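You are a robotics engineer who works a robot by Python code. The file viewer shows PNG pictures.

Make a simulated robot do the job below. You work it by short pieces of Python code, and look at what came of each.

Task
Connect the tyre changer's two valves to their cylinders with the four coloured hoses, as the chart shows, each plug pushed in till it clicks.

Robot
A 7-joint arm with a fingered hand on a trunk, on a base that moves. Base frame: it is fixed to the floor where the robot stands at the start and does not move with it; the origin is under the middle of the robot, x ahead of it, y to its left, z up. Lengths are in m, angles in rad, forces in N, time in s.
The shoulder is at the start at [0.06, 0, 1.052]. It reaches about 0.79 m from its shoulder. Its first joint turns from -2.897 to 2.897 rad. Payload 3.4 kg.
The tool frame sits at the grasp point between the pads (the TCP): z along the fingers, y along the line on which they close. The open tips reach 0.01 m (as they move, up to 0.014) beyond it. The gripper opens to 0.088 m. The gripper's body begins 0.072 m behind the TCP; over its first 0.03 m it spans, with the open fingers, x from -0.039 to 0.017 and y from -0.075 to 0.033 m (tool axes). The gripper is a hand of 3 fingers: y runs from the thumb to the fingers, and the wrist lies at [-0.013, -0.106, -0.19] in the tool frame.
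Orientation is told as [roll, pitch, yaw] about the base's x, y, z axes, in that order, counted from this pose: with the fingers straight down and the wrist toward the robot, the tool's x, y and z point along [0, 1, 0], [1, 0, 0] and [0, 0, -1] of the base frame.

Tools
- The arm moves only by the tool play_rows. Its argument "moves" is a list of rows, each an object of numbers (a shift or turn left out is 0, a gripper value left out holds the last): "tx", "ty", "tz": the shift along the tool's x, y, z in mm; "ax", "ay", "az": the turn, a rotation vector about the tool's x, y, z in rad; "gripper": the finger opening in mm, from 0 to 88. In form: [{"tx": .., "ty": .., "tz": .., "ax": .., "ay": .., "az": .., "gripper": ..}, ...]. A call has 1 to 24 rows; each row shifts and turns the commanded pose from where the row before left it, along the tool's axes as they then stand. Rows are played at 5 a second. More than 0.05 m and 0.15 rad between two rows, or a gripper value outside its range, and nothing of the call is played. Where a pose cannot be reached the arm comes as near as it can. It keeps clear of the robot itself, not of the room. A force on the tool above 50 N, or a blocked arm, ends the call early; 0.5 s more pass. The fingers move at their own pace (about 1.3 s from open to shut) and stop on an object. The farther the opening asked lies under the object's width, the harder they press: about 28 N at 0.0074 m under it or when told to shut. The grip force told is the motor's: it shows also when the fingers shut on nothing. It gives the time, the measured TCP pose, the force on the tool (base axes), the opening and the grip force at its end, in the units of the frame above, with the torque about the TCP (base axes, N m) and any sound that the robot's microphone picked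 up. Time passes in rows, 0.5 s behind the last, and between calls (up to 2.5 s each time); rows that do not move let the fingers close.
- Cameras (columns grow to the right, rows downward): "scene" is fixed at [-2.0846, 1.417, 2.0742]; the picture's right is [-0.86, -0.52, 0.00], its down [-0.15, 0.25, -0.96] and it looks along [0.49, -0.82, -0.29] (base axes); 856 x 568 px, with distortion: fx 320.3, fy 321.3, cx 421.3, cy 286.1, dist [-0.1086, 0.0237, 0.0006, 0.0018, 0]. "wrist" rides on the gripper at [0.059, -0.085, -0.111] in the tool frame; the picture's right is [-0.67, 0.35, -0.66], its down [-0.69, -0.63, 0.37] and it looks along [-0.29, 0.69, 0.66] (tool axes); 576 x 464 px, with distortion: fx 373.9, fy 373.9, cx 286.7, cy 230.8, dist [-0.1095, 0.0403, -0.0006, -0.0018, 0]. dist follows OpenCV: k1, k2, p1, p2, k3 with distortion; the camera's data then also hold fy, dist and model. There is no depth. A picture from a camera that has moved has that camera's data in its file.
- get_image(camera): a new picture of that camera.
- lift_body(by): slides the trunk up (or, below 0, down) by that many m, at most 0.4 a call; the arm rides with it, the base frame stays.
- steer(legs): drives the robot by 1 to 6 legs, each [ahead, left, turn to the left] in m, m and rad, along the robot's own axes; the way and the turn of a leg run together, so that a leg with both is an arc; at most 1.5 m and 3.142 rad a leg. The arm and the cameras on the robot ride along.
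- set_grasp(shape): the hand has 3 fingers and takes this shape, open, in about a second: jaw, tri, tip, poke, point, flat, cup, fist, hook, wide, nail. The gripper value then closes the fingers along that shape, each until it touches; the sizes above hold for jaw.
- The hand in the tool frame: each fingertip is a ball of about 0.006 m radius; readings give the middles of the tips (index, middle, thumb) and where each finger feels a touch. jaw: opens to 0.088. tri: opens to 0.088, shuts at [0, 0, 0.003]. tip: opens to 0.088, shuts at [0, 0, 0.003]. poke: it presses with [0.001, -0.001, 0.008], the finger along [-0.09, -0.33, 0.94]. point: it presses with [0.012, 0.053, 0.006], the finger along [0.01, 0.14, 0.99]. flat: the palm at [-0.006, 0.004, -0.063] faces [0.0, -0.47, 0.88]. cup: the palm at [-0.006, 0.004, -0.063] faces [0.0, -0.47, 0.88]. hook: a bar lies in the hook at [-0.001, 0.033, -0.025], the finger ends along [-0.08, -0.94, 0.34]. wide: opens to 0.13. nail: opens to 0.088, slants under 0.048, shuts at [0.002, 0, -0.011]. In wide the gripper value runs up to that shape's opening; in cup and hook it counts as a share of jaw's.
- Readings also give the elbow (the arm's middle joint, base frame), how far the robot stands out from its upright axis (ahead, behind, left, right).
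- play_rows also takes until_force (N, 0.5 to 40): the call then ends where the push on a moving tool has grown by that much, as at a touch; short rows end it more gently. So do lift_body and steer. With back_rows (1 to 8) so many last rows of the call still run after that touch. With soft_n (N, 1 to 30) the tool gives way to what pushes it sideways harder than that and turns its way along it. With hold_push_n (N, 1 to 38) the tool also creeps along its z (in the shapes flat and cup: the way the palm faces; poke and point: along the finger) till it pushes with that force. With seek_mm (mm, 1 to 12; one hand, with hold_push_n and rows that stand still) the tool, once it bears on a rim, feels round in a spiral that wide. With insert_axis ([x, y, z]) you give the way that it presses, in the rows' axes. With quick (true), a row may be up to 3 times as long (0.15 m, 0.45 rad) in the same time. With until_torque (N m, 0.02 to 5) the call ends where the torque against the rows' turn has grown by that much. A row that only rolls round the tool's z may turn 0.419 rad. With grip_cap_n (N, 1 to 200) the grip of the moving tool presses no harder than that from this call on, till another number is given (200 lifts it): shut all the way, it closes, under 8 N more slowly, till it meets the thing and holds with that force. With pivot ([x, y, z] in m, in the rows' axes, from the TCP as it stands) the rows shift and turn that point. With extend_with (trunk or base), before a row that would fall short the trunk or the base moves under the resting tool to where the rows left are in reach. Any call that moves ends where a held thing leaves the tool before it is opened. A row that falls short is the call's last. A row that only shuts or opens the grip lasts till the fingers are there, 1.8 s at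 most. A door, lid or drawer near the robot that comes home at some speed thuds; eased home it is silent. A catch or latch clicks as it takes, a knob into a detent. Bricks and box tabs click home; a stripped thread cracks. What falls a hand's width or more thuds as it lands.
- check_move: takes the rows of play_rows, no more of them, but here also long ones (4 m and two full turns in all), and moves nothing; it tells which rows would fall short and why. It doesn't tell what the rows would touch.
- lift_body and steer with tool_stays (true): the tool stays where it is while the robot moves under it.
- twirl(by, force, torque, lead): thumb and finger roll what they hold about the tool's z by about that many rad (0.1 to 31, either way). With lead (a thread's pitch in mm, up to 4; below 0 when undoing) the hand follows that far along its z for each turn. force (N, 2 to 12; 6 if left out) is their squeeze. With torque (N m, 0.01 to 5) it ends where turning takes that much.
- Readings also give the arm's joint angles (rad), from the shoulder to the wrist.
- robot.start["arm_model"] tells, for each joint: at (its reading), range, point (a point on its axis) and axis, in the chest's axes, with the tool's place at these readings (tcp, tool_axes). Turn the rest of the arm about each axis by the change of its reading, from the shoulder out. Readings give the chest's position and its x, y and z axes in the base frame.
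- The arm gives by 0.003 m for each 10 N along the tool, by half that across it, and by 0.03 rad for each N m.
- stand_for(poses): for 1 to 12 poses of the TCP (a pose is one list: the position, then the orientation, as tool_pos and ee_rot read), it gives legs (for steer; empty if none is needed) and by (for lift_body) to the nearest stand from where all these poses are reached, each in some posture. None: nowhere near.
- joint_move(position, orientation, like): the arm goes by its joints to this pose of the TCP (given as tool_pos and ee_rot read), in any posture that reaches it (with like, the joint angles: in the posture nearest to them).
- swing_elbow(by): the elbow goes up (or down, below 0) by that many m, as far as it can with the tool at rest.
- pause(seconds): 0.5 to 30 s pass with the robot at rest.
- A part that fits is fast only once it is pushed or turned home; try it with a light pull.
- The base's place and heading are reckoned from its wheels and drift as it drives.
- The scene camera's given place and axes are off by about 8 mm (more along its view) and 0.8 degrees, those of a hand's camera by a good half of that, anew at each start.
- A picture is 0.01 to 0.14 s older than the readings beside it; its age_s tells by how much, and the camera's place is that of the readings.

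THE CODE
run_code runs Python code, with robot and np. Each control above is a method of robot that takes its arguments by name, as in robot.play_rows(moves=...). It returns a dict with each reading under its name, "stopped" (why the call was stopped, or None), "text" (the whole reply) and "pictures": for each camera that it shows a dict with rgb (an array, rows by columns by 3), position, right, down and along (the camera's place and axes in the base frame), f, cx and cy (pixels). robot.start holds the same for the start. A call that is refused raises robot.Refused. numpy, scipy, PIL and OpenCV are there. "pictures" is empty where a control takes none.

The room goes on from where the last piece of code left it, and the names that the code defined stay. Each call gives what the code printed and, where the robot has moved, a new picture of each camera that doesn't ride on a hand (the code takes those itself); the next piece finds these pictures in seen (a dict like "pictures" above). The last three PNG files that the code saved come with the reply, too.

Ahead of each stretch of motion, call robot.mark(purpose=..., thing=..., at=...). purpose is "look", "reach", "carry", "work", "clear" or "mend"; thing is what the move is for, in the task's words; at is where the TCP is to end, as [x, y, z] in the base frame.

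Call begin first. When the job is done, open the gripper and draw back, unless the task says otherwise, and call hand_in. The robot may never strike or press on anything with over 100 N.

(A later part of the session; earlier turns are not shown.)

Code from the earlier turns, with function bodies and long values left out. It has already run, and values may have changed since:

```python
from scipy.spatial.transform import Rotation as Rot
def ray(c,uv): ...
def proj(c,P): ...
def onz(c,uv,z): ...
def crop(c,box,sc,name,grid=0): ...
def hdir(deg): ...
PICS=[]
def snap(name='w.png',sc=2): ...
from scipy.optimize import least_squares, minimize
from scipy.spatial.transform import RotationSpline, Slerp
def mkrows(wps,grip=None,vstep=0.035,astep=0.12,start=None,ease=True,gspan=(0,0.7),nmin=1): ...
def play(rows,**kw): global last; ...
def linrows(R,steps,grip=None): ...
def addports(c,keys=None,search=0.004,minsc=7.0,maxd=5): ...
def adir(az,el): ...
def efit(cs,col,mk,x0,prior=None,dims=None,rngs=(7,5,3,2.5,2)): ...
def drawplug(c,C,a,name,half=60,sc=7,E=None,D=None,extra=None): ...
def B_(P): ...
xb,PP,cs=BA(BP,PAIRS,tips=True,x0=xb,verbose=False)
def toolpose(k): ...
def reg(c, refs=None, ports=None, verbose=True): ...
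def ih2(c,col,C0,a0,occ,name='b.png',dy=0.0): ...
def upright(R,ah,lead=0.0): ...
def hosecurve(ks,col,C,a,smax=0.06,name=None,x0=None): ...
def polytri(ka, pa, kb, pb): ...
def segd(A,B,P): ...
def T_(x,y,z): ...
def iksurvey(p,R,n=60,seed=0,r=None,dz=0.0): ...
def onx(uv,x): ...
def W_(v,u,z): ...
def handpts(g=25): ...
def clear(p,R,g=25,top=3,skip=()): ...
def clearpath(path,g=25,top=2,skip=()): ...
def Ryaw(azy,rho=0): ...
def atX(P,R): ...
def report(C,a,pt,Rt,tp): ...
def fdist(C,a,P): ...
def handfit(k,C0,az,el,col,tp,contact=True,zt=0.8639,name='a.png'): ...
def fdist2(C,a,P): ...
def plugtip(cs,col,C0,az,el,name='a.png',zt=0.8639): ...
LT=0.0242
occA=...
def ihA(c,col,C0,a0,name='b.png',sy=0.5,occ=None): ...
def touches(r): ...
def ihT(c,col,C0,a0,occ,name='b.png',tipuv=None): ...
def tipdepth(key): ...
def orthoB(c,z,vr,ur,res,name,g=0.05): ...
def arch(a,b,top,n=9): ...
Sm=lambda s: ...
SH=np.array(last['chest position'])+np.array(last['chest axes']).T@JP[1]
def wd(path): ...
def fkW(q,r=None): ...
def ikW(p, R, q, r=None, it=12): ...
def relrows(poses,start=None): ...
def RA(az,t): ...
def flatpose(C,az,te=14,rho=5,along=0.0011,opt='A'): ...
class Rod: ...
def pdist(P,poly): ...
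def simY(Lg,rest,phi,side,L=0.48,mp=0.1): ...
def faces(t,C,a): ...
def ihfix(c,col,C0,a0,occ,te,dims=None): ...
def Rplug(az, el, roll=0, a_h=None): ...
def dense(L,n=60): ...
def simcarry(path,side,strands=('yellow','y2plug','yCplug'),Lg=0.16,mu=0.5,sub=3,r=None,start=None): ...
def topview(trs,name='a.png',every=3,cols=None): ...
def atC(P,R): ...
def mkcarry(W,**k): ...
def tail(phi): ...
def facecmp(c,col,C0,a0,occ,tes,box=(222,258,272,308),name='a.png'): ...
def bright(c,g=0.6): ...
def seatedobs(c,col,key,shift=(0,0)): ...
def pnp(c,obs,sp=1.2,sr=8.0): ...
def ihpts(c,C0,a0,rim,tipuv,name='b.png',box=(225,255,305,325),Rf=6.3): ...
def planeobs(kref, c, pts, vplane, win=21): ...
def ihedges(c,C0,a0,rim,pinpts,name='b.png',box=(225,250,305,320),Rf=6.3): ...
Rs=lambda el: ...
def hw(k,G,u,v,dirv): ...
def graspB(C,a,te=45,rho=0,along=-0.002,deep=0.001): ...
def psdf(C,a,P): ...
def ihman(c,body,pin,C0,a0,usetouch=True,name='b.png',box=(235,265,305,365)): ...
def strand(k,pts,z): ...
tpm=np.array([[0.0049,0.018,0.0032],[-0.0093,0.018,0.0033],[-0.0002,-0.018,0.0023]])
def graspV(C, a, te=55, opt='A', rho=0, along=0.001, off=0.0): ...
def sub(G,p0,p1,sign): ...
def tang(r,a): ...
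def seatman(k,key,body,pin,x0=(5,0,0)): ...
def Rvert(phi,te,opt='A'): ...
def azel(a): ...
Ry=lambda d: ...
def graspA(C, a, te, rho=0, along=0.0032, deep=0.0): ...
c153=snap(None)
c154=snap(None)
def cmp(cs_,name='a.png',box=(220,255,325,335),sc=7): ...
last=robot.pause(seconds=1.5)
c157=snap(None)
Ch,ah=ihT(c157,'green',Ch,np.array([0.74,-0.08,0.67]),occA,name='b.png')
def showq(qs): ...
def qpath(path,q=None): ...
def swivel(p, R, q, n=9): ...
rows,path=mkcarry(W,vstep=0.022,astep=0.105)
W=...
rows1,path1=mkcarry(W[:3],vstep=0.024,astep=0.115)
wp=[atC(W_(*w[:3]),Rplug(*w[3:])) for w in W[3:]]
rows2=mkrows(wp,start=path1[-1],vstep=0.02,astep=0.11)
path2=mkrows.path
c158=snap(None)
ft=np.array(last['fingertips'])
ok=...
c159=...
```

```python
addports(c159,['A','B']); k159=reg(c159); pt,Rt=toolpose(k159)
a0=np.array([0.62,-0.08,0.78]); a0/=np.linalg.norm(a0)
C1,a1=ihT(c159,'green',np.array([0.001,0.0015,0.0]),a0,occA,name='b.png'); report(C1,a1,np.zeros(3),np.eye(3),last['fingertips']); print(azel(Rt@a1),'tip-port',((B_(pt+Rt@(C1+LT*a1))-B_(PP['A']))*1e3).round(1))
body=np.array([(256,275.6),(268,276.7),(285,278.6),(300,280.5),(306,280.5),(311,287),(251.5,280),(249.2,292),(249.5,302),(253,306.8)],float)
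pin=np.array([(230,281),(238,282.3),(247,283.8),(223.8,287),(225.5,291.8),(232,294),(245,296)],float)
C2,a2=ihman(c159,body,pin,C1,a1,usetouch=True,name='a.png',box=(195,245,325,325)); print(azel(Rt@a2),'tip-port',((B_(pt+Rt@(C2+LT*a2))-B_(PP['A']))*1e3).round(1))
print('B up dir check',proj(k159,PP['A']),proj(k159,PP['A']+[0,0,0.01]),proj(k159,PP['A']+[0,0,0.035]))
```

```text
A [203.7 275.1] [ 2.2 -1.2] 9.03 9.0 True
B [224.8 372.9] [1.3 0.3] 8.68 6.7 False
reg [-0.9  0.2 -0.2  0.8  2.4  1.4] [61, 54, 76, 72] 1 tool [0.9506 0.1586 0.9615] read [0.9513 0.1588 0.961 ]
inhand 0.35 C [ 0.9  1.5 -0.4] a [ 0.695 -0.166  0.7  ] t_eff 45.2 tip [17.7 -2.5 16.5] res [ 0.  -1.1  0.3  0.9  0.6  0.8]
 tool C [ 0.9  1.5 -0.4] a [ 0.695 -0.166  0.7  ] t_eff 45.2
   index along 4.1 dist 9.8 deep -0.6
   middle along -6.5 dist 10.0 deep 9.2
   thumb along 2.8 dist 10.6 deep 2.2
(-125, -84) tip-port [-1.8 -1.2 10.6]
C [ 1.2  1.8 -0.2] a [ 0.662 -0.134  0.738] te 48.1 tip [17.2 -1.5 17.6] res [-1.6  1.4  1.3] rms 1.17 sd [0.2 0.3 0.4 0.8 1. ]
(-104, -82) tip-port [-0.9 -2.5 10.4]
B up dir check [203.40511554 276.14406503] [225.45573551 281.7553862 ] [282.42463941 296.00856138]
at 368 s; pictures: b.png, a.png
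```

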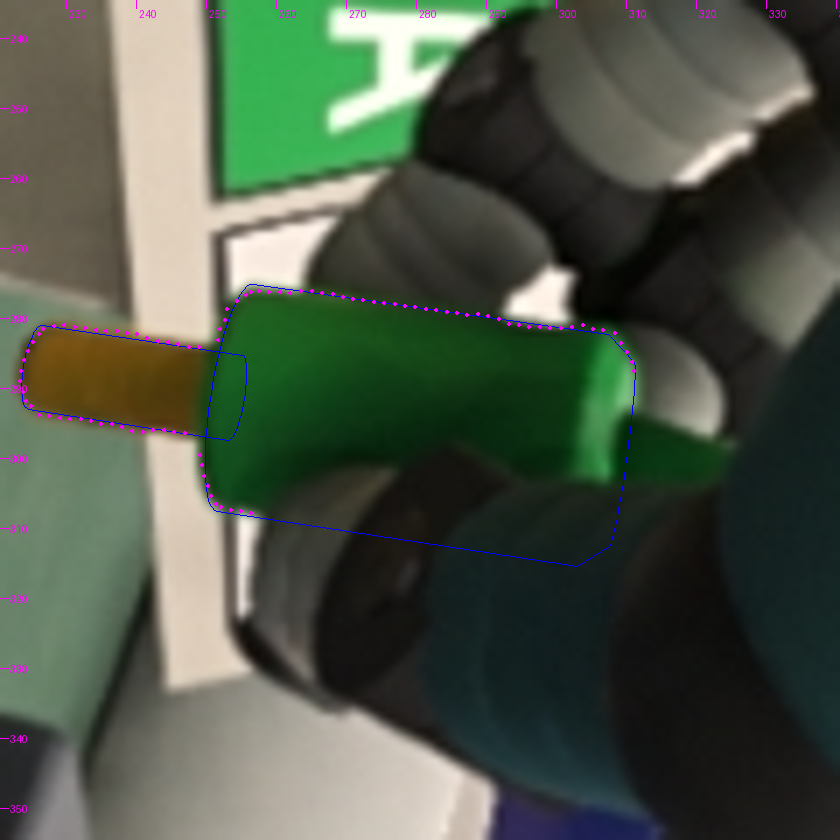

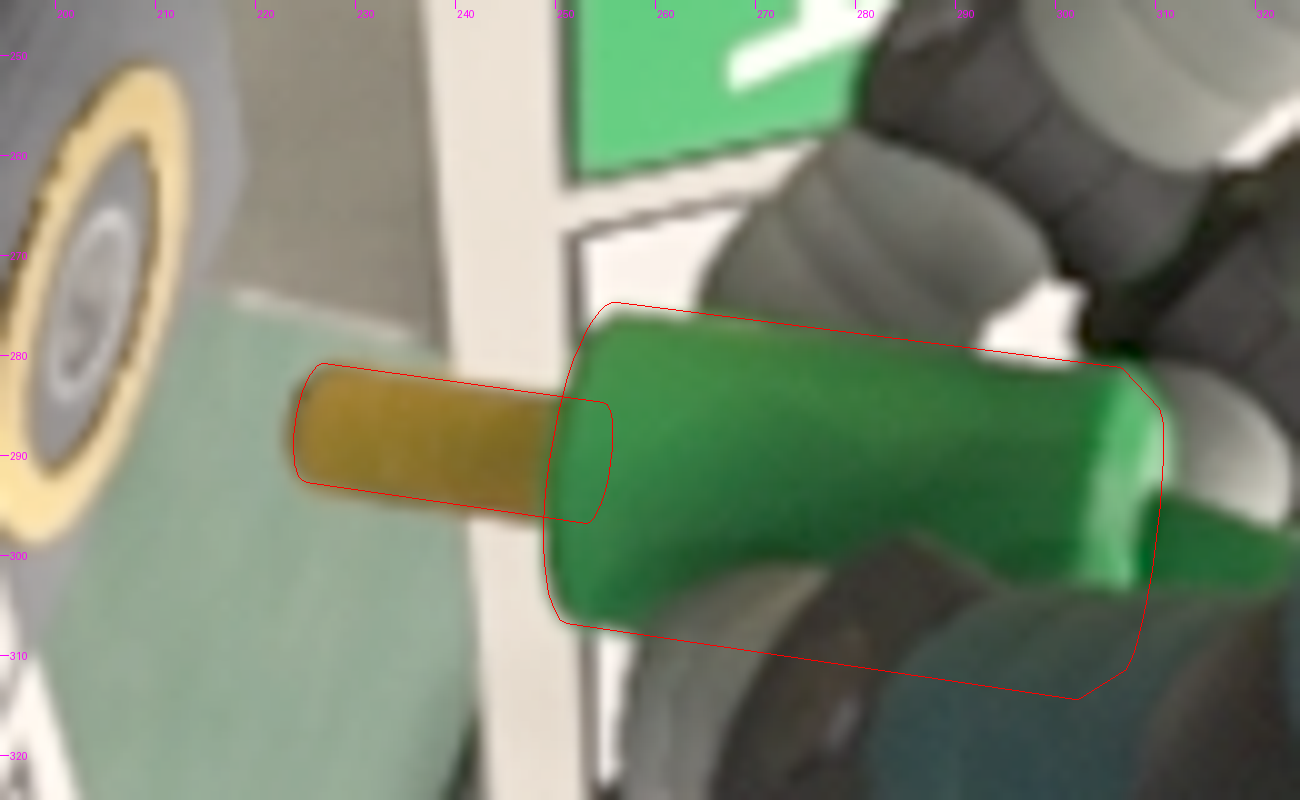

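```python
Ch=(C1+C2)/2; ah=(a1+a2); ah/=np.linalg.norm(ah)
PA=onz(k159,(203.7,275.1),PP['A'][2]); d=PA-PP['A']; vr=ray(k159,(203.7,275.1))*[1,1,0]; vr/=np.linalg.norm(vr); PA=PP['A']+d-(d@vr)*vr; print((B_(PA)-B_(PP['A']))*1e3)
Ru=upright(Rt,ah)
wp=[atC(PA+[0,0,LT+0.0055],Ru),atC(PA+[0,0,LT+0.003],Ru)]
rows=mkrows(wp,start=(pt,Rt),vstep=0.004,astep=0.06,ease=False)+linrows(Ru,[(0,0,-0.002)]*6)
print(len(rows),clear(*atC(PA+[0,0,LT-0.01],Ru),8,3))
robot.mark(purpose='work',thing='green hose plug into port A',at=[float(x) for x in atC(PA+[0,0,LT-0.009],Ru)[0]])
play(rows,until_force=5)
c160=snap(None); print('depth',tipdepth('A'),tang(last,ah))
crop(bright(c160),(195,245,335,345),9,'a.png',10)
```

```text
[0.4 0.2 0. ]
9 [(np.float64(4.7), 'cylAB', 'index'), (np.float64(18.1), 'chart', 'index'), (np.float64(28.6), 'rodA', 'thumb')]
stopped stopped in row 6: the held thing left the tool; the commanded pose is now the measured one
time_s 369.4
tool_pos [0.9518, 0.1572, 0.9529]
ee_rot [-0.756, -0.149, 0.154]
contact_force [-1.1, -0.3, -0.1]
moment [-0.01, -0.03, -0.01]
finger_gap 0.0002
grasp_force 0.0
fingertips [[0.0052, 0.005, 0.0038], [-0.0096, 0.0031, 0.004], [0.0004, -0.0052, 0.0035]]
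joint angles [-0.759, 1.035, -0.468, 0.972, -0.75, 1.047, 0.82]
elbow [0.5704, 0.0659, 1.162]
   touch: [[0.0091, 0.0098, -0.0384], -, -]
   joints allow a turn about the tool's z of: [0.524, -1.222]
   robot x, y, heading: [0.3829, -0.1507, 0.276]
   chest position: [0.3786, -0.1463, 1.0535]
   stopped in row 6: the held thing left the tool; the commanded pose is now the measured one
depth -1.9 [81, None, None]
at 369 s; pictures: scene, a.png
```

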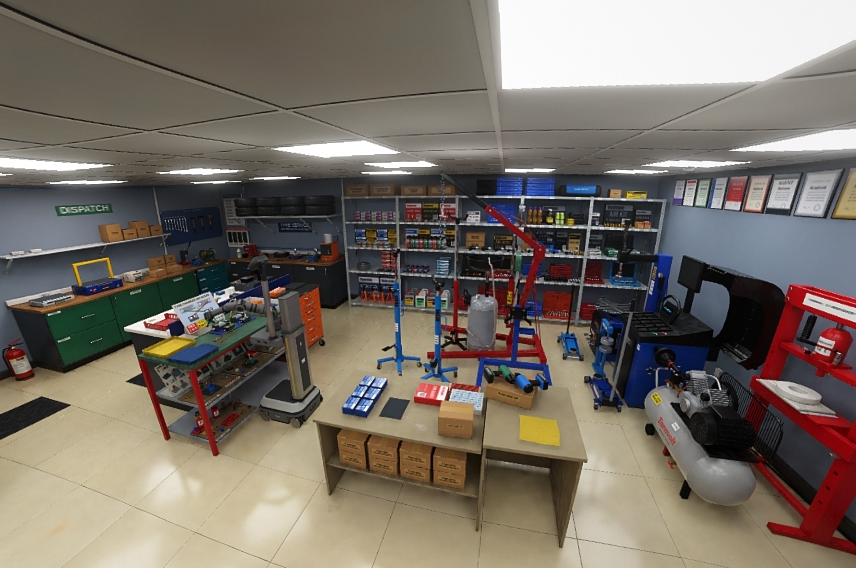

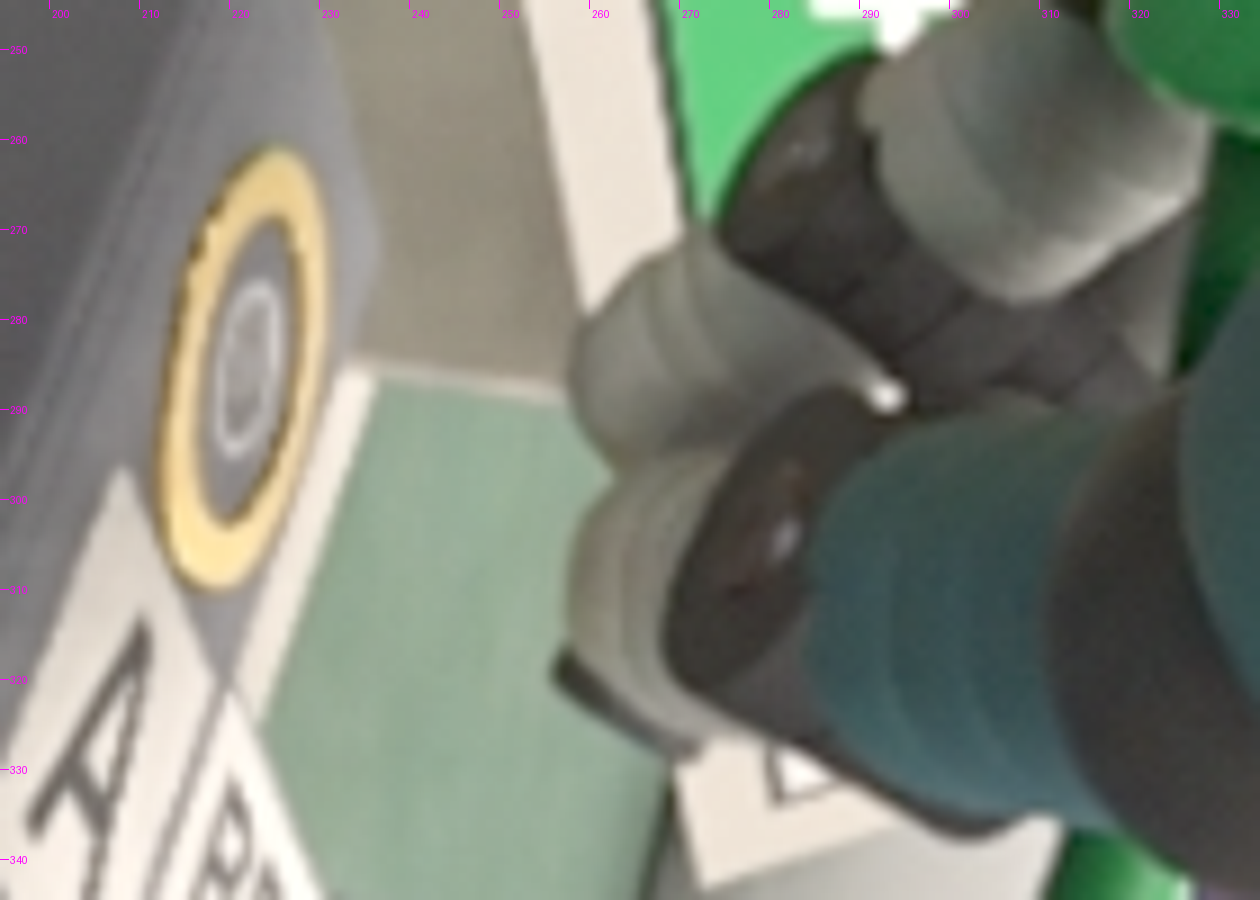

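```python
addports(c160,['A']); k160=reg(c160); pt,Rt=toolpose(k160); crop(bright(c160,0.8),(0,0,576,464),2,'w.png',50)
g=robot.get_image(camera='scene'); cs=g['pictures']['scene']; crop(cs,(195,290,265,350),14,'s.png',10)
_,Rf=flatpose(W_(0.9,-0.02,0.8685),76,te=8,rho=0)
sl=Slerp([0,1],Rot.from_matrix([Rt,Rf]))
wp=[(W_(0.945,-0.092,0.962),sl(0.12).as_matrix()),(W_(0.908,-0.048,0.945),sl(0.55).as_matrix()),(W_(0.888,-0.033,0.905),sl(0.92).as_matrix()),(W_(0.885,-0.031,0.880),Rf)]
rows=mkrows(wp,start=(pt,Rt),vstep=0.018,astep=0.09); path=mkrows.path; print(len(rows),min(clear(p,R,5,1,('table','plate')) for p,R in path),clear(*path[-1],24,3)); print(qpath(path)[::3].round(2))
```

```text
A [222.2 285.7] [ 2.6 -2.5] 9.03 9.2 True
reg [-1.5  0.4 -0.7 -0.4  0.5  0.4] [245, 57, 51, 65] 1 tool [0.9507 0.1585 0.9528] read [0.9518 0.1572 0.9529]
14 [(np.float64(20.0), 'rodA', 'index')] [(np.float64(4.3), 'plate', 'middle'), (np.float64(8.0), 'table', 'middle'), (np.float64(16.5), 'rodA', 'index')]
[[-0.77  1.02 -0.48  0.98 -0.72  1.05  0.83]
 [-0.83  0.92 -0.49  1.07 -0.6   1.03  0.95]
 [-0.89  0.83 -0.51  1.22 -0.49  0.93  1.12]
 [-0.93  0.75 -0.53  1.41 -0.4   0.75  1.28]
 [-0.97  0.76 -0.58  1.55 -0.29  0.54  1.39]]
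at 371 s; pictures: w.png, s.png
```

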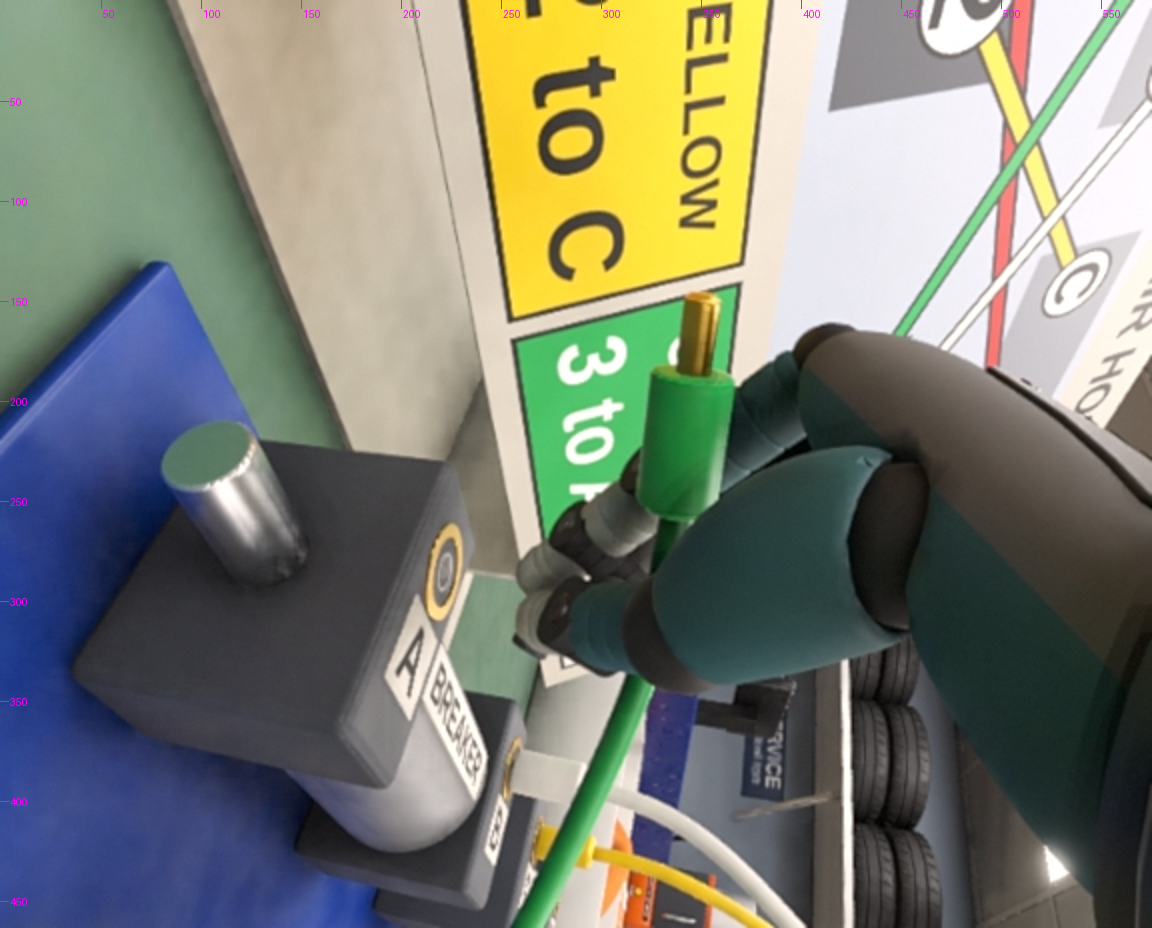

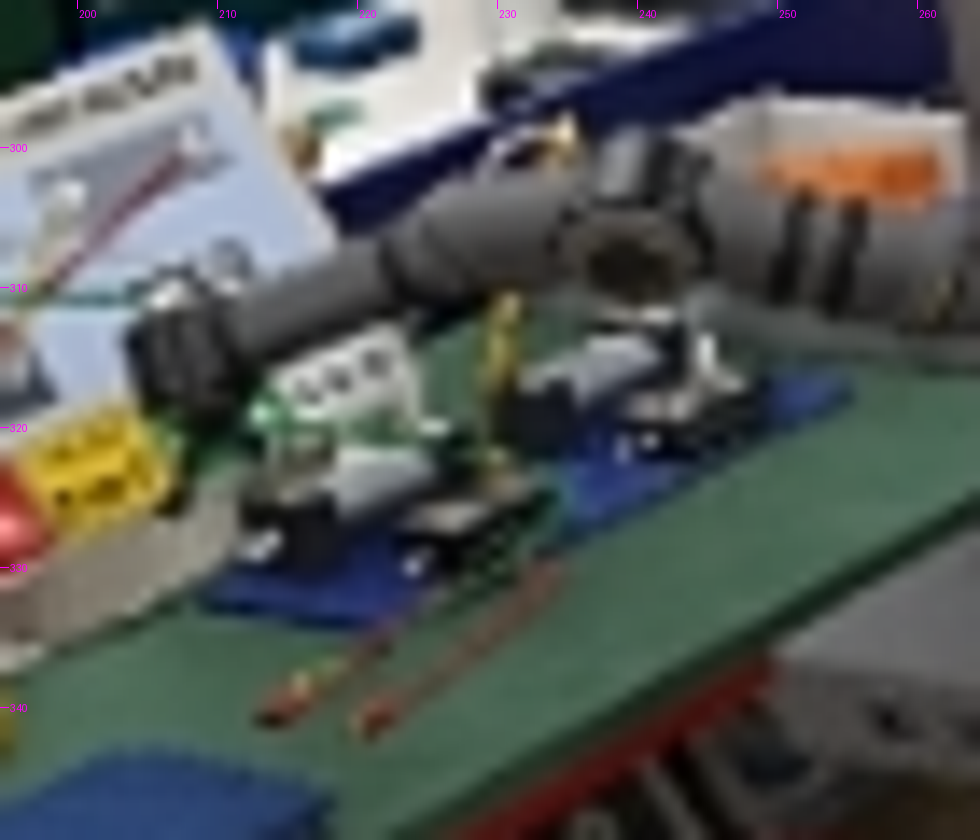

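```python
robot.mark(purpose='mend',thing='green hose plug, set down after it crept out of the fingertips',at=[float(x) for x in path[-1][0]])
play(rows+[dict(gripper=24),{}])
c161=snap(); addports(c161,['A']); k161=reg(c161); pt,Rt=toolpose(k161); print(B_(pt))
```

```text
stopped None
time_s 375.6
tool_pos [0.859, 0.2144, 0.879]
ee_rot [0.14, 0.0, -0.246]
contact_force [-0.2, -0.4, -1.0]
moment [-0.01, -0.03, 0.02]
finger_gap 0.0217
grasp_force 0.0
fingertips [[0.0048, 0.0174, 0.0029], [-0.0086, 0.0182, 0.0031], [-0.0003, -0.0193, 0.0035]]
joint angles [-0.86, 0.731, -0.431, 1.564, -0.471, 0.527, 1.529]
elbow [0.5305, 0.0423, 1.2271]
   mean force: [-0.07, -0.45, 0.13]
   joints allow a turn about the tool's z of: [1.047, -2.618]
   robot x, y, heading: [0.3829, -0.1507, 0.276]
   chest position: [0.3785, -0.1464, 1.0535]
A [435.8 157.7] [-1.3 -3.7] 8.04 7.3 True
reg [ 0.2 -0.7 -0.7  2.2  0.4 -1.2] [181, 176, 176, 175] 1 tool [0.8605 0.2131 0.8795] read [0.859  0.2144 0.879 ]
[ 0.8859 -0.0324  0.8795]
at 376 s; pictures: scene, w.png
```

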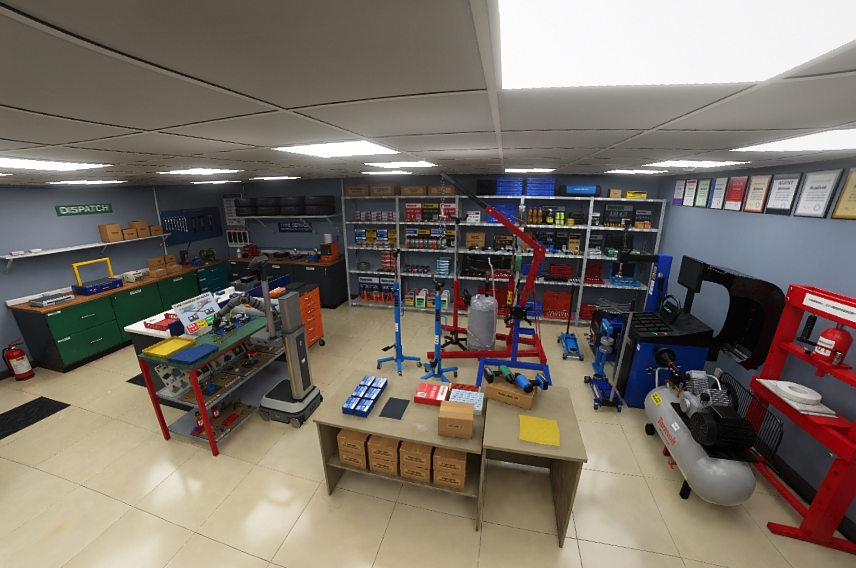

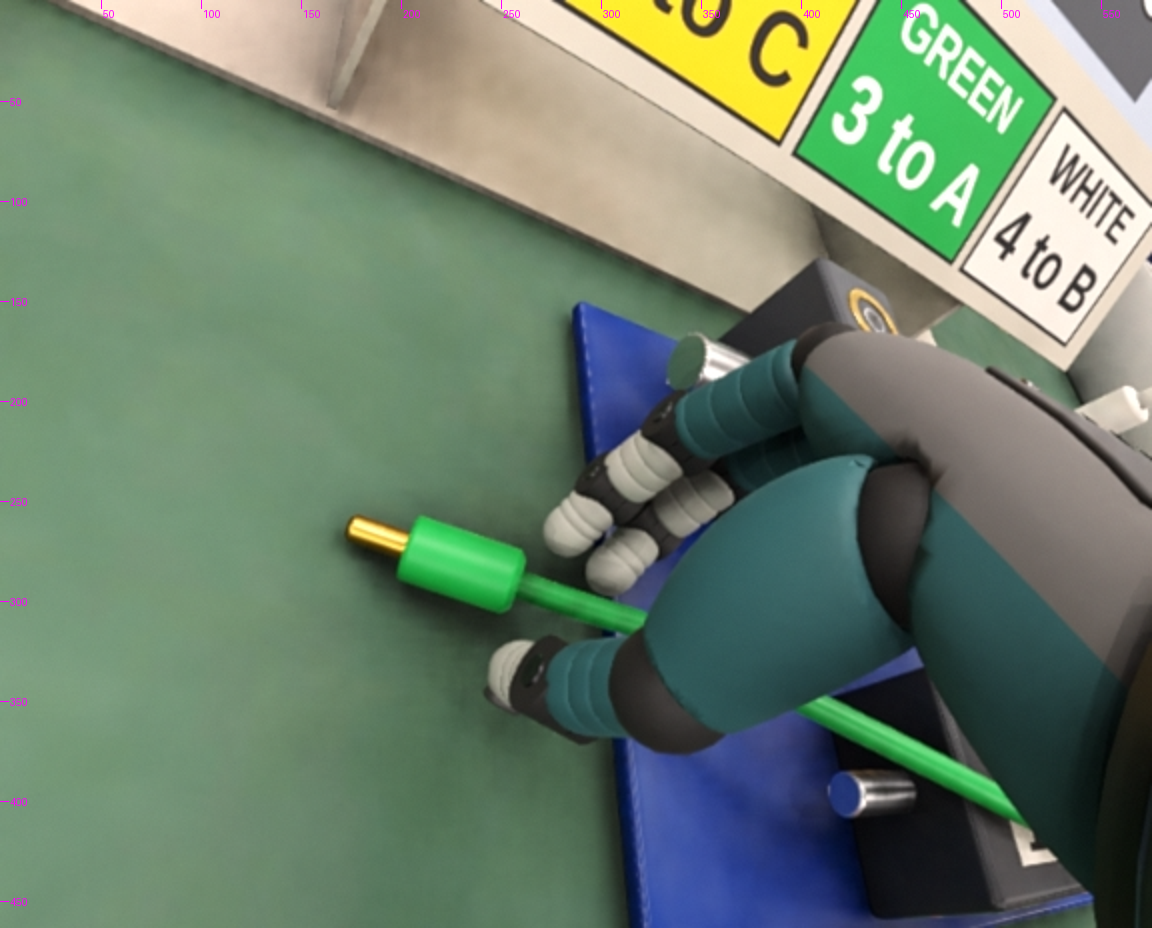

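```python
def plugedge(cs,col,C0,az,el,name='a.png',sel=3):
    mk=lambda x:[(C0+x[:3]*1e-3,adir(x[3],x[4]))]*len(cs)
    def pr(x): C,a=mk(x)[0]; low=min(C[2]+0.01165*a[2]-0.0068*np.sqrt(1-a[2]**2),C[2]+LT*a[2]-0.0024); return np.array([(low-0.8617)/5e-4,(x[4]-el)/sel])
    x,e=efit(cs,col,mk,[0,0,0,az,el],prior=pr,rngs=(5,4,3,2.5,2)); C,a=mk(x)[0]
    if name: drawplug(cs[-1],C,a,name,E=efit.E[-1])
    print('plug',C.round(4),B_(C),'az',x[3].round(1),'el',x[4].round(1),'err',round(e,3)); return C,x[3],x[4]
C0=onz(k161,(231,282),0.8712); T0=onz(k161,(174,264),0.865); d=T0-C0; az0=np.degrees(np.arctan2(d[1],d[0])); print(B_(C0),az0,'valve edge',B_(onz(k161,(480,394),0.9075)))
Cg,azg,elg=plugedge([k161],'green',C0,az0,-15,name=None); ag=adir(azg,elg)
pg,Rg=graspA(Cg,ag,-elg+10,0,along=0.0032,deep=-0.0009); report(Cg,ag,pg,Rg,tpm); print([(pg+Rg@t)[2].round(4) for t in tpm],clear(pg,Rg,24,3))
rows=mkrows([(pg+[0,0,0.005]-0.005*hdir(azg),Rg),(pg+[0,0,0.0008],Rg)],start=(pt,Rt),vstep=0.006,astep=0.06,ease=False); path=mkrows.path
print(min(psdf(Cg,ag,p+R@t)*1e3-6 for t in tpm for p,R in path))
robot.mark(purpose='mend',thing='green hose plug, gripped anew',at=[float(x) for x in pg])
play(rows)
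c162=snap(None); k162=reg(c162); pt,Rt=toolpose(k162); print(B_(pt),(pt-pg).round(4))
C3,az3,el3=plugedge([k162],'green',Cg,azg,-15,name='b.png'); report(C3,adir(az3,el3),pt,Rt,tpm)
cmp([c162,c153])
```

```text
[ 0.8938 -0.0138  0.8712] 90.36528209498175 valve edge [ 0.8432 -0.1142  0.9075]
plug [0.8625 0.2333 0.8719] [ 0.8934 -0.0134  0.8719] az 85.9 el -18.5 err 0.321
 tool C [-0.9 -0.7  2. ] a [0.879 0.    0.477] t_eff 28.5
   index along 5.7 dist 18.8 deep -1.7
   middle along -6.8 dist 19.4 deep 5.1
   thumb along 0.7 dist 17.3 deep -0.1
[np.float64(0.8718), np.float64(0.8692), np.float64(0.8718)] [(np.float64(1.7), 'table', 'middle'), (np.float64(18.1), 'rodA', 'middle'), (np.float64(18.2), 'plate', 'middle')]
4.5202134966058605
stopped None
time_s 377.1
tool_pos [0.8627, 0.2353, 0.8771]
ee_rot [0.174, -0.006, -0.07]
contact_force [-0.6, -0.3, -0.2]
moment [0.03, 0.0, 0.02]
finger_gap 0.0217
grasp_force 0.1
fingertips [[0.0048, 0.0174, 0.0029], [-0.0086, 0.0182, 0.0031], [-0.0003, -0.0193, 0.0035]]
joint angles [-0.796, 0.728, -0.361, 1.566, -0.485, 0.396, 1.398]
elbow [0.5416, 0.0383, 1.2263]
   joints allow a turn about the tool's z of: [1.222, -2.269]
   robot x, y, heading: [0.3829, -0.1507, 0.276]
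   chest position: [0.3785, -0.1464, 1.0535]
reg [ 0.9 -0.5  1.   3.1  3.8  1.4] [144, 145, 144, 147] 0 tool [0.8622 0.2347 0.8767] read [0.8627 0.2353 0.8771]
[ 0.8935 -0.0121  0.8767] [-0.001   0.0009  0.0027]
plug [0.8622 0.2345 0.8722] [ 0.8934 -0.0122  0.8722] az 85.7 el -19.3 err 0.376
 tool C [-0.9 -0.   4.4] a [0.872 0.004 0.49 ] t_eff 29.3
   index along 4.5 dist 18.4 deep -3.9
   middle along -7.8 dist 18.3 deep 3.1
   thumb along -0.5 dist 18.1 deep -2.2
at 377 s; pictures: scene, b.png, a.png
```

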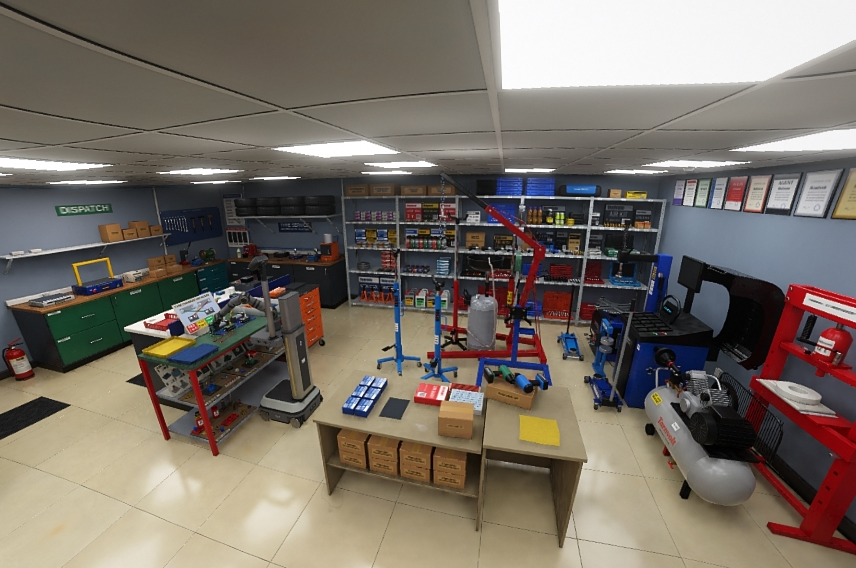

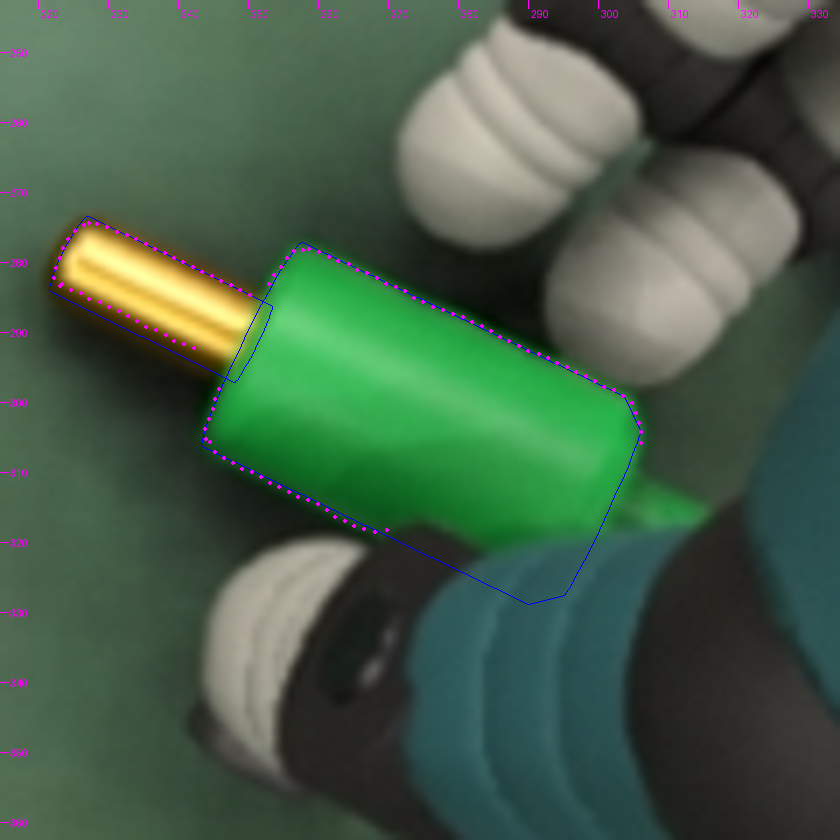

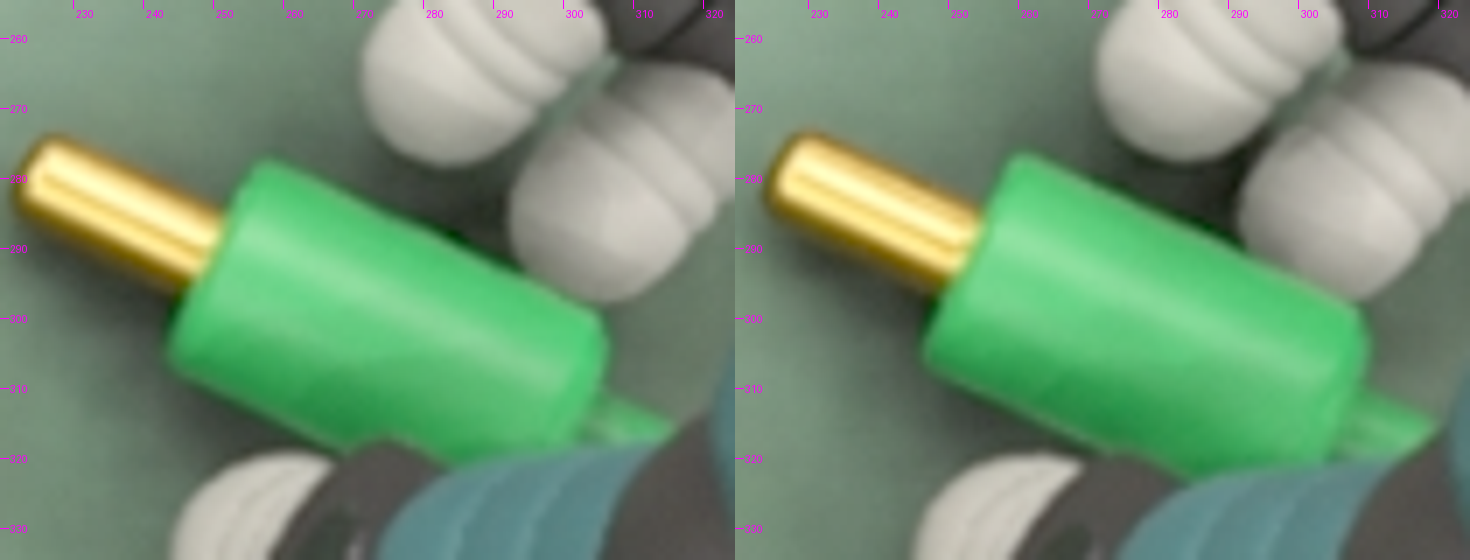

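```python
play(linrows(Rt,[W_(0,0,-0.002)+0.0003*hdir(azg),W_(0,0,-0.0012)+0.0003*hdir(azg)])+[{}])
c163=snap(None); k163=reg(c163); pt,Rt=toolpose(k163); print(B_(pt))
C3,az3,el3=plugedge([k163],'green',Cg,azg,-15,name=None); report(C3,adir(az3,el3),pt,Rt,tpm)
cmp([c163,c153])
```

```text
stopped None
time_s 377.7
tool_pos [0.8627, 0.2347, 0.8725]
ee_rot [0.173, -0.005, -0.074]
contact_force [-0.4, -0.1, -0.1]
moment [-0.02, -0.02, 0.0]
finger_gap 0.0217
grasp_force 0.0
fingertips [[0.0048, 0.0174, 0.0029], [-0.0086, 0.0182, 0.0031], [-0.0003, -0.0193, 0.0035]]
joint angles [-0.794, 0.74, -0.361, 1.559, -0.485, 0.391, 1.401]
elbow [0.5441, 0.0364, 1.2265]
   joints allow a turn about the tool's z of: [1.047, -2.269]
   robot x, y, heading: [0.3829, -0.1507, 0.276]
   chest position: [0.3785, -0.1464, 1.0535]
reg [-0.4 -0.5  0.7  2.2  3.7 -0.8] [216, 146, 149, 144] 0 tool [0.8635 0.2354 0.8741] read [0.8627 0.2347 0.8725]
[ 0.895  -0.0117  0.8741]
plug [0.8624 0.2346 0.8724] [ 0.8937 -0.0122  0.8724] az 85.2 el -19.7 err 0.369
 tool C [-1.1 -1.   1.5] a [0.869 0.009 0.495] t_eff 29.7
   index along 6.2 dist 19.0 deep -1.5
   middle along -6.1 dist 19.9 deep 5.6
   thumb along 1.0 dist 17.0 deep 0.2
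at 378 s; pictures: scene, a.png
```

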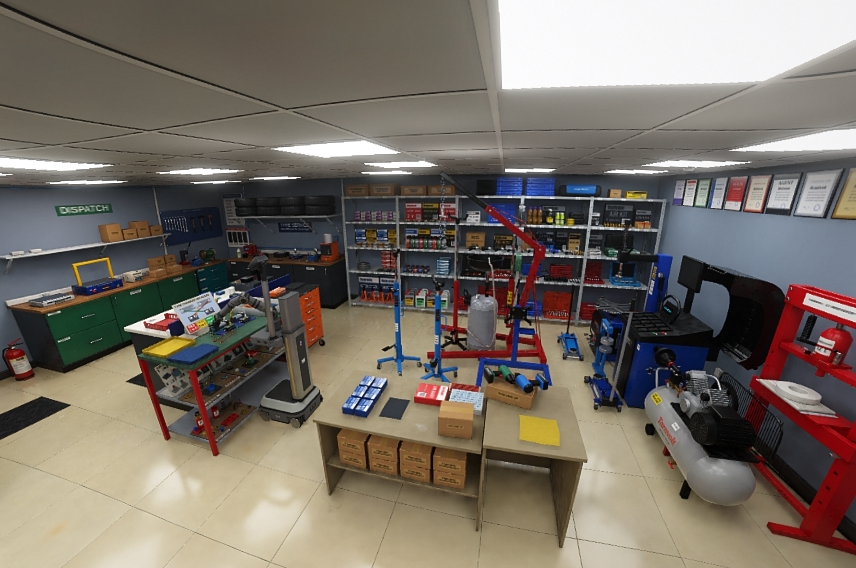

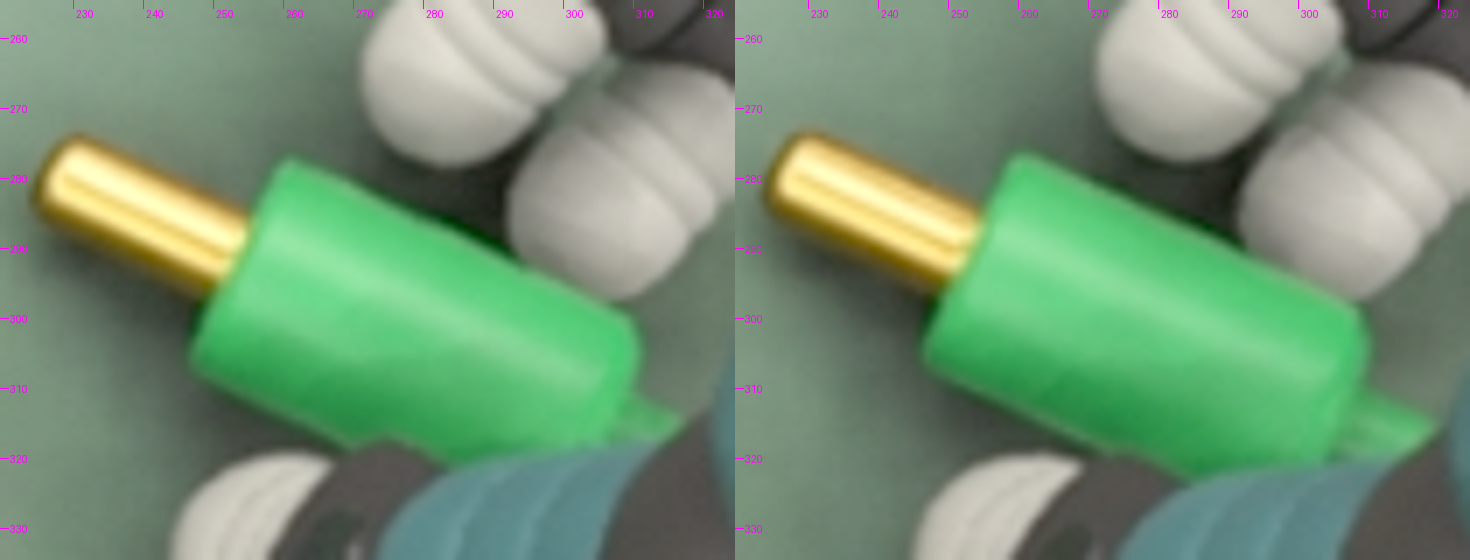

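```python
play([dict(gripper=9),{},{}],grip_cap_n=22)
c164=snap(None); a0=np.array([0.9,-0.06,0.43]); print(tang(last,a0))
cmp([c164,PICS[65],c154,c157])
```

```text
stopped None
time_s 379.1
tool_pos [0.8627, 0.2347, 0.8724]
ee_rot [0.173, -0.005, -0.074]
contact_force [-0.6, -0.1, -0.7]
moment [0.03, 0.03, -0.04]
finger_gap 0.011
grasp_force 10.4
fingertips [[0.0052, 0.011, 0.0023], [-0.0086, 0.0112, 0.0022], [-0.0008, -0.0092, 0.0023]]
joint angles [-0.794, 0.74, -0.361, 1.559, -0.485, 0.391, 1.401]
elbow [0.5441, 0.0364, 1.2265]
   mean force: [-0.04, 0.2, 0.09]
   touch: [[0.0044, 0.0082, 0.003], [-0.008, 0.0073, 0.0006], [0.0, -0.0048, 0.0026]]
   joints allow a turn about the tool's z of: [1.047, -2.269]
   robot x, y, heading: [0.3829, -0.1507, 0.276]
   chest position: [0.3785, -0.1464, 1.0535]
[-19, 24, 1]
at 379 s; pictures: scene, a.png
```

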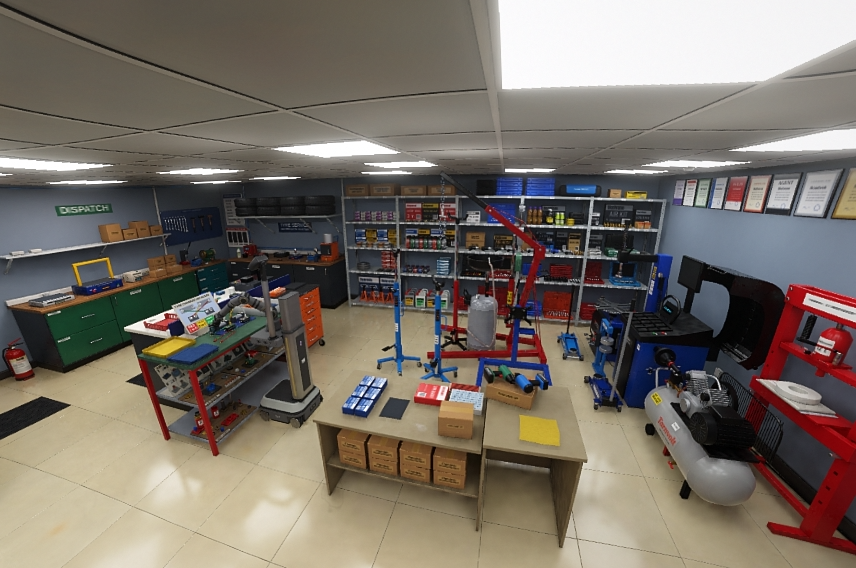

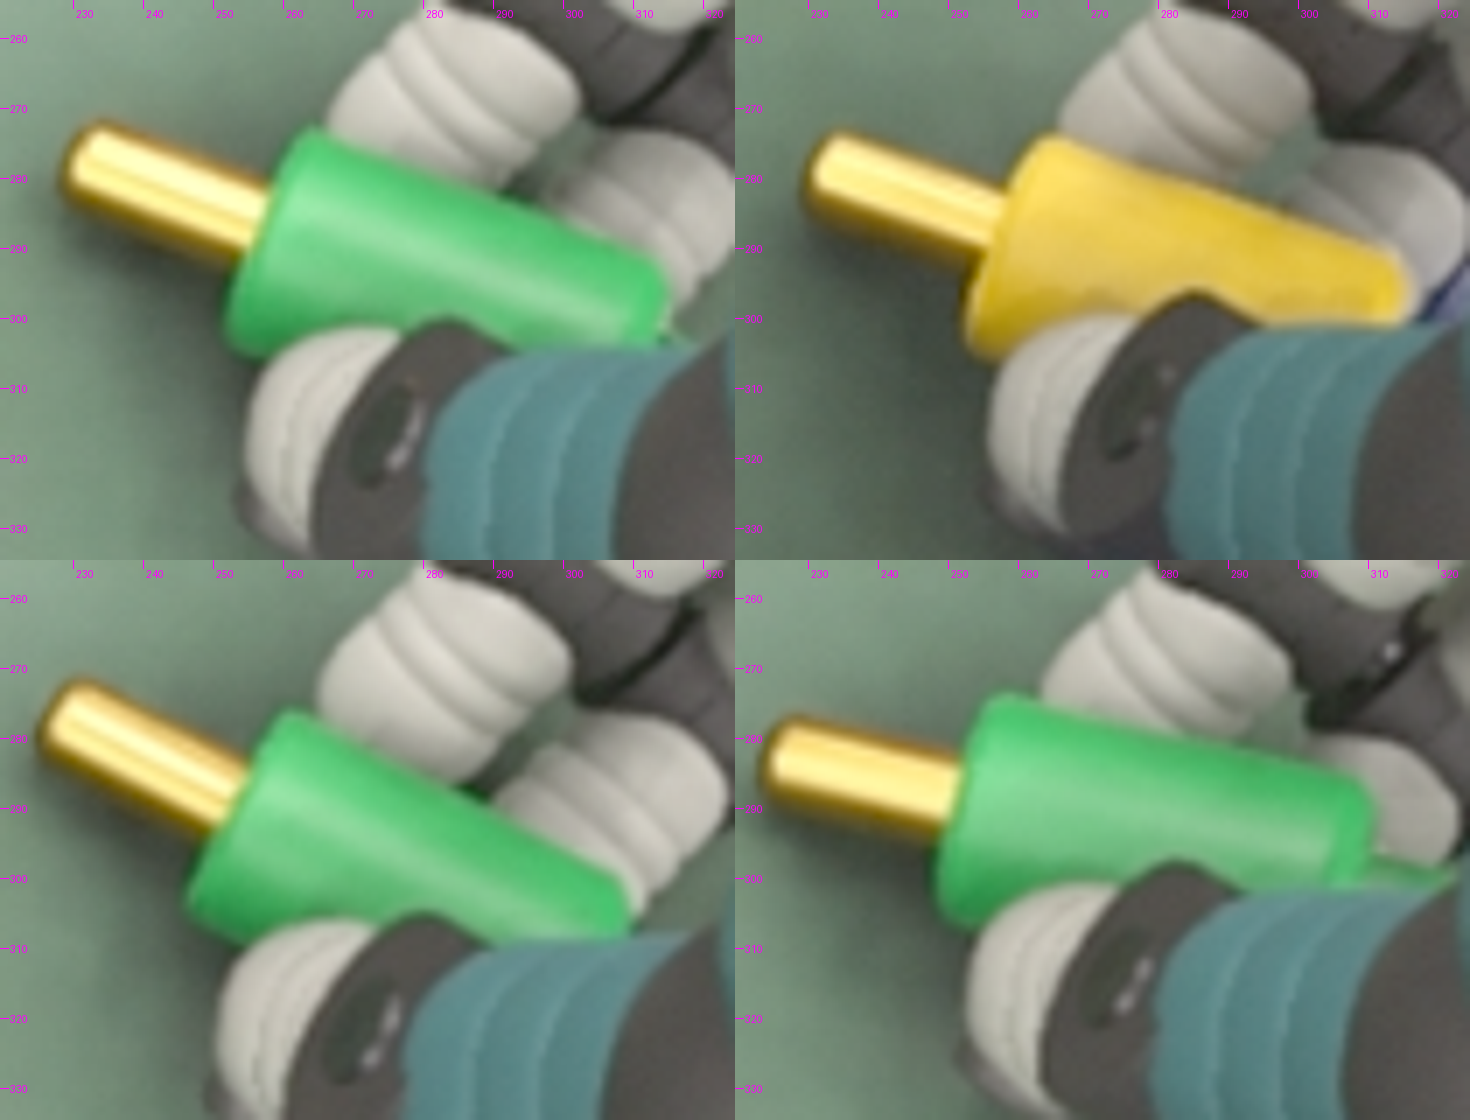

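```python
play([dict(gripper=5.8),{},{},{}],grip_cap_n=22)
c165=snap(None); print(tang(last,a0)); k165=reg(c165); pt,Rt=toolpose(k165)
Ch,ah=ihT(c165,'green',np.array([-0.001,0.0015,0.001]),np.array([0.86,-0.1,0.5]),occA,name='b.png'); report(Ch,ah,np.zeros(3),np.eye(3),last['fingertips']); print(azel(Rt@ah),B_(pt+Rt@(Ch+LT*ah)))
cmp([c165,PICS[65],c164,c157])
```

```text
stopped None
time_s 380.5
tool_pos [0.8625, 0.2347, 0.873]
ee_rot [0.175, -0.005, -0.074]
contact_force [-0.5, -0.4, 1.2]
moment [0.02, 0.02, 0.01]
finger_gap 0.0081
grasp_force 14.0
fingertips [[0.0052, 0.011, 0.0023], [-0.009, 0.0099, 0.0027], [-0.0013, -0.0093, 0.0022]]
joint angles [-0.794, 0.738, -0.361, 1.559, -0.485, 0.391, 1.401]
elbow [0.5441, 0.0364, 1.2265]
   mean force: [-0.32, 0.04, 0.29]
   touch: [[0.0033, 0.0075, 0.0025], [-0.0081, 0.0081, -0.0003], [0.0005, -0.0051, 0.002]]
   joints allow a turn about the tool's z of: [1.047, -2.269]
   robot x, y, heading: [0.3829, -0.1507, 0.276]
   chest position: [0.3783, -0.1465, 1.0535]
[-16, 60, 13]
reg [-0.7 -0.7  0.6  1.9  4.  -0.6] [11, 200, 152, 147] 0 tool [0.863  0.2352 0.8744] read [0.8625 0.2347 0.873 ]
inhand 0.401 C [-0.6  2.1 -0.6] a [ 0.792 -0.129  0.597] t_eff 37.0 tip [18.5 -1.  13.9] res [-0.1 -0.9  0.9  0.6  1.8  0.5]
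 tool C [-0.6  2.1 -0.6] a [ 0.792 -0.129  0.597] t_eff 37.0
   index along 5.2 dist 9.7 deep -1.2
   middle along -5.7 dist 10.5 deep 7.6
   thumb along 2.6 dist 11.5 deep 2.6
(78, -27) [0.9006 0.0079 0.864 ]
at 381 s; pictures: scene, b.png, a.png
```

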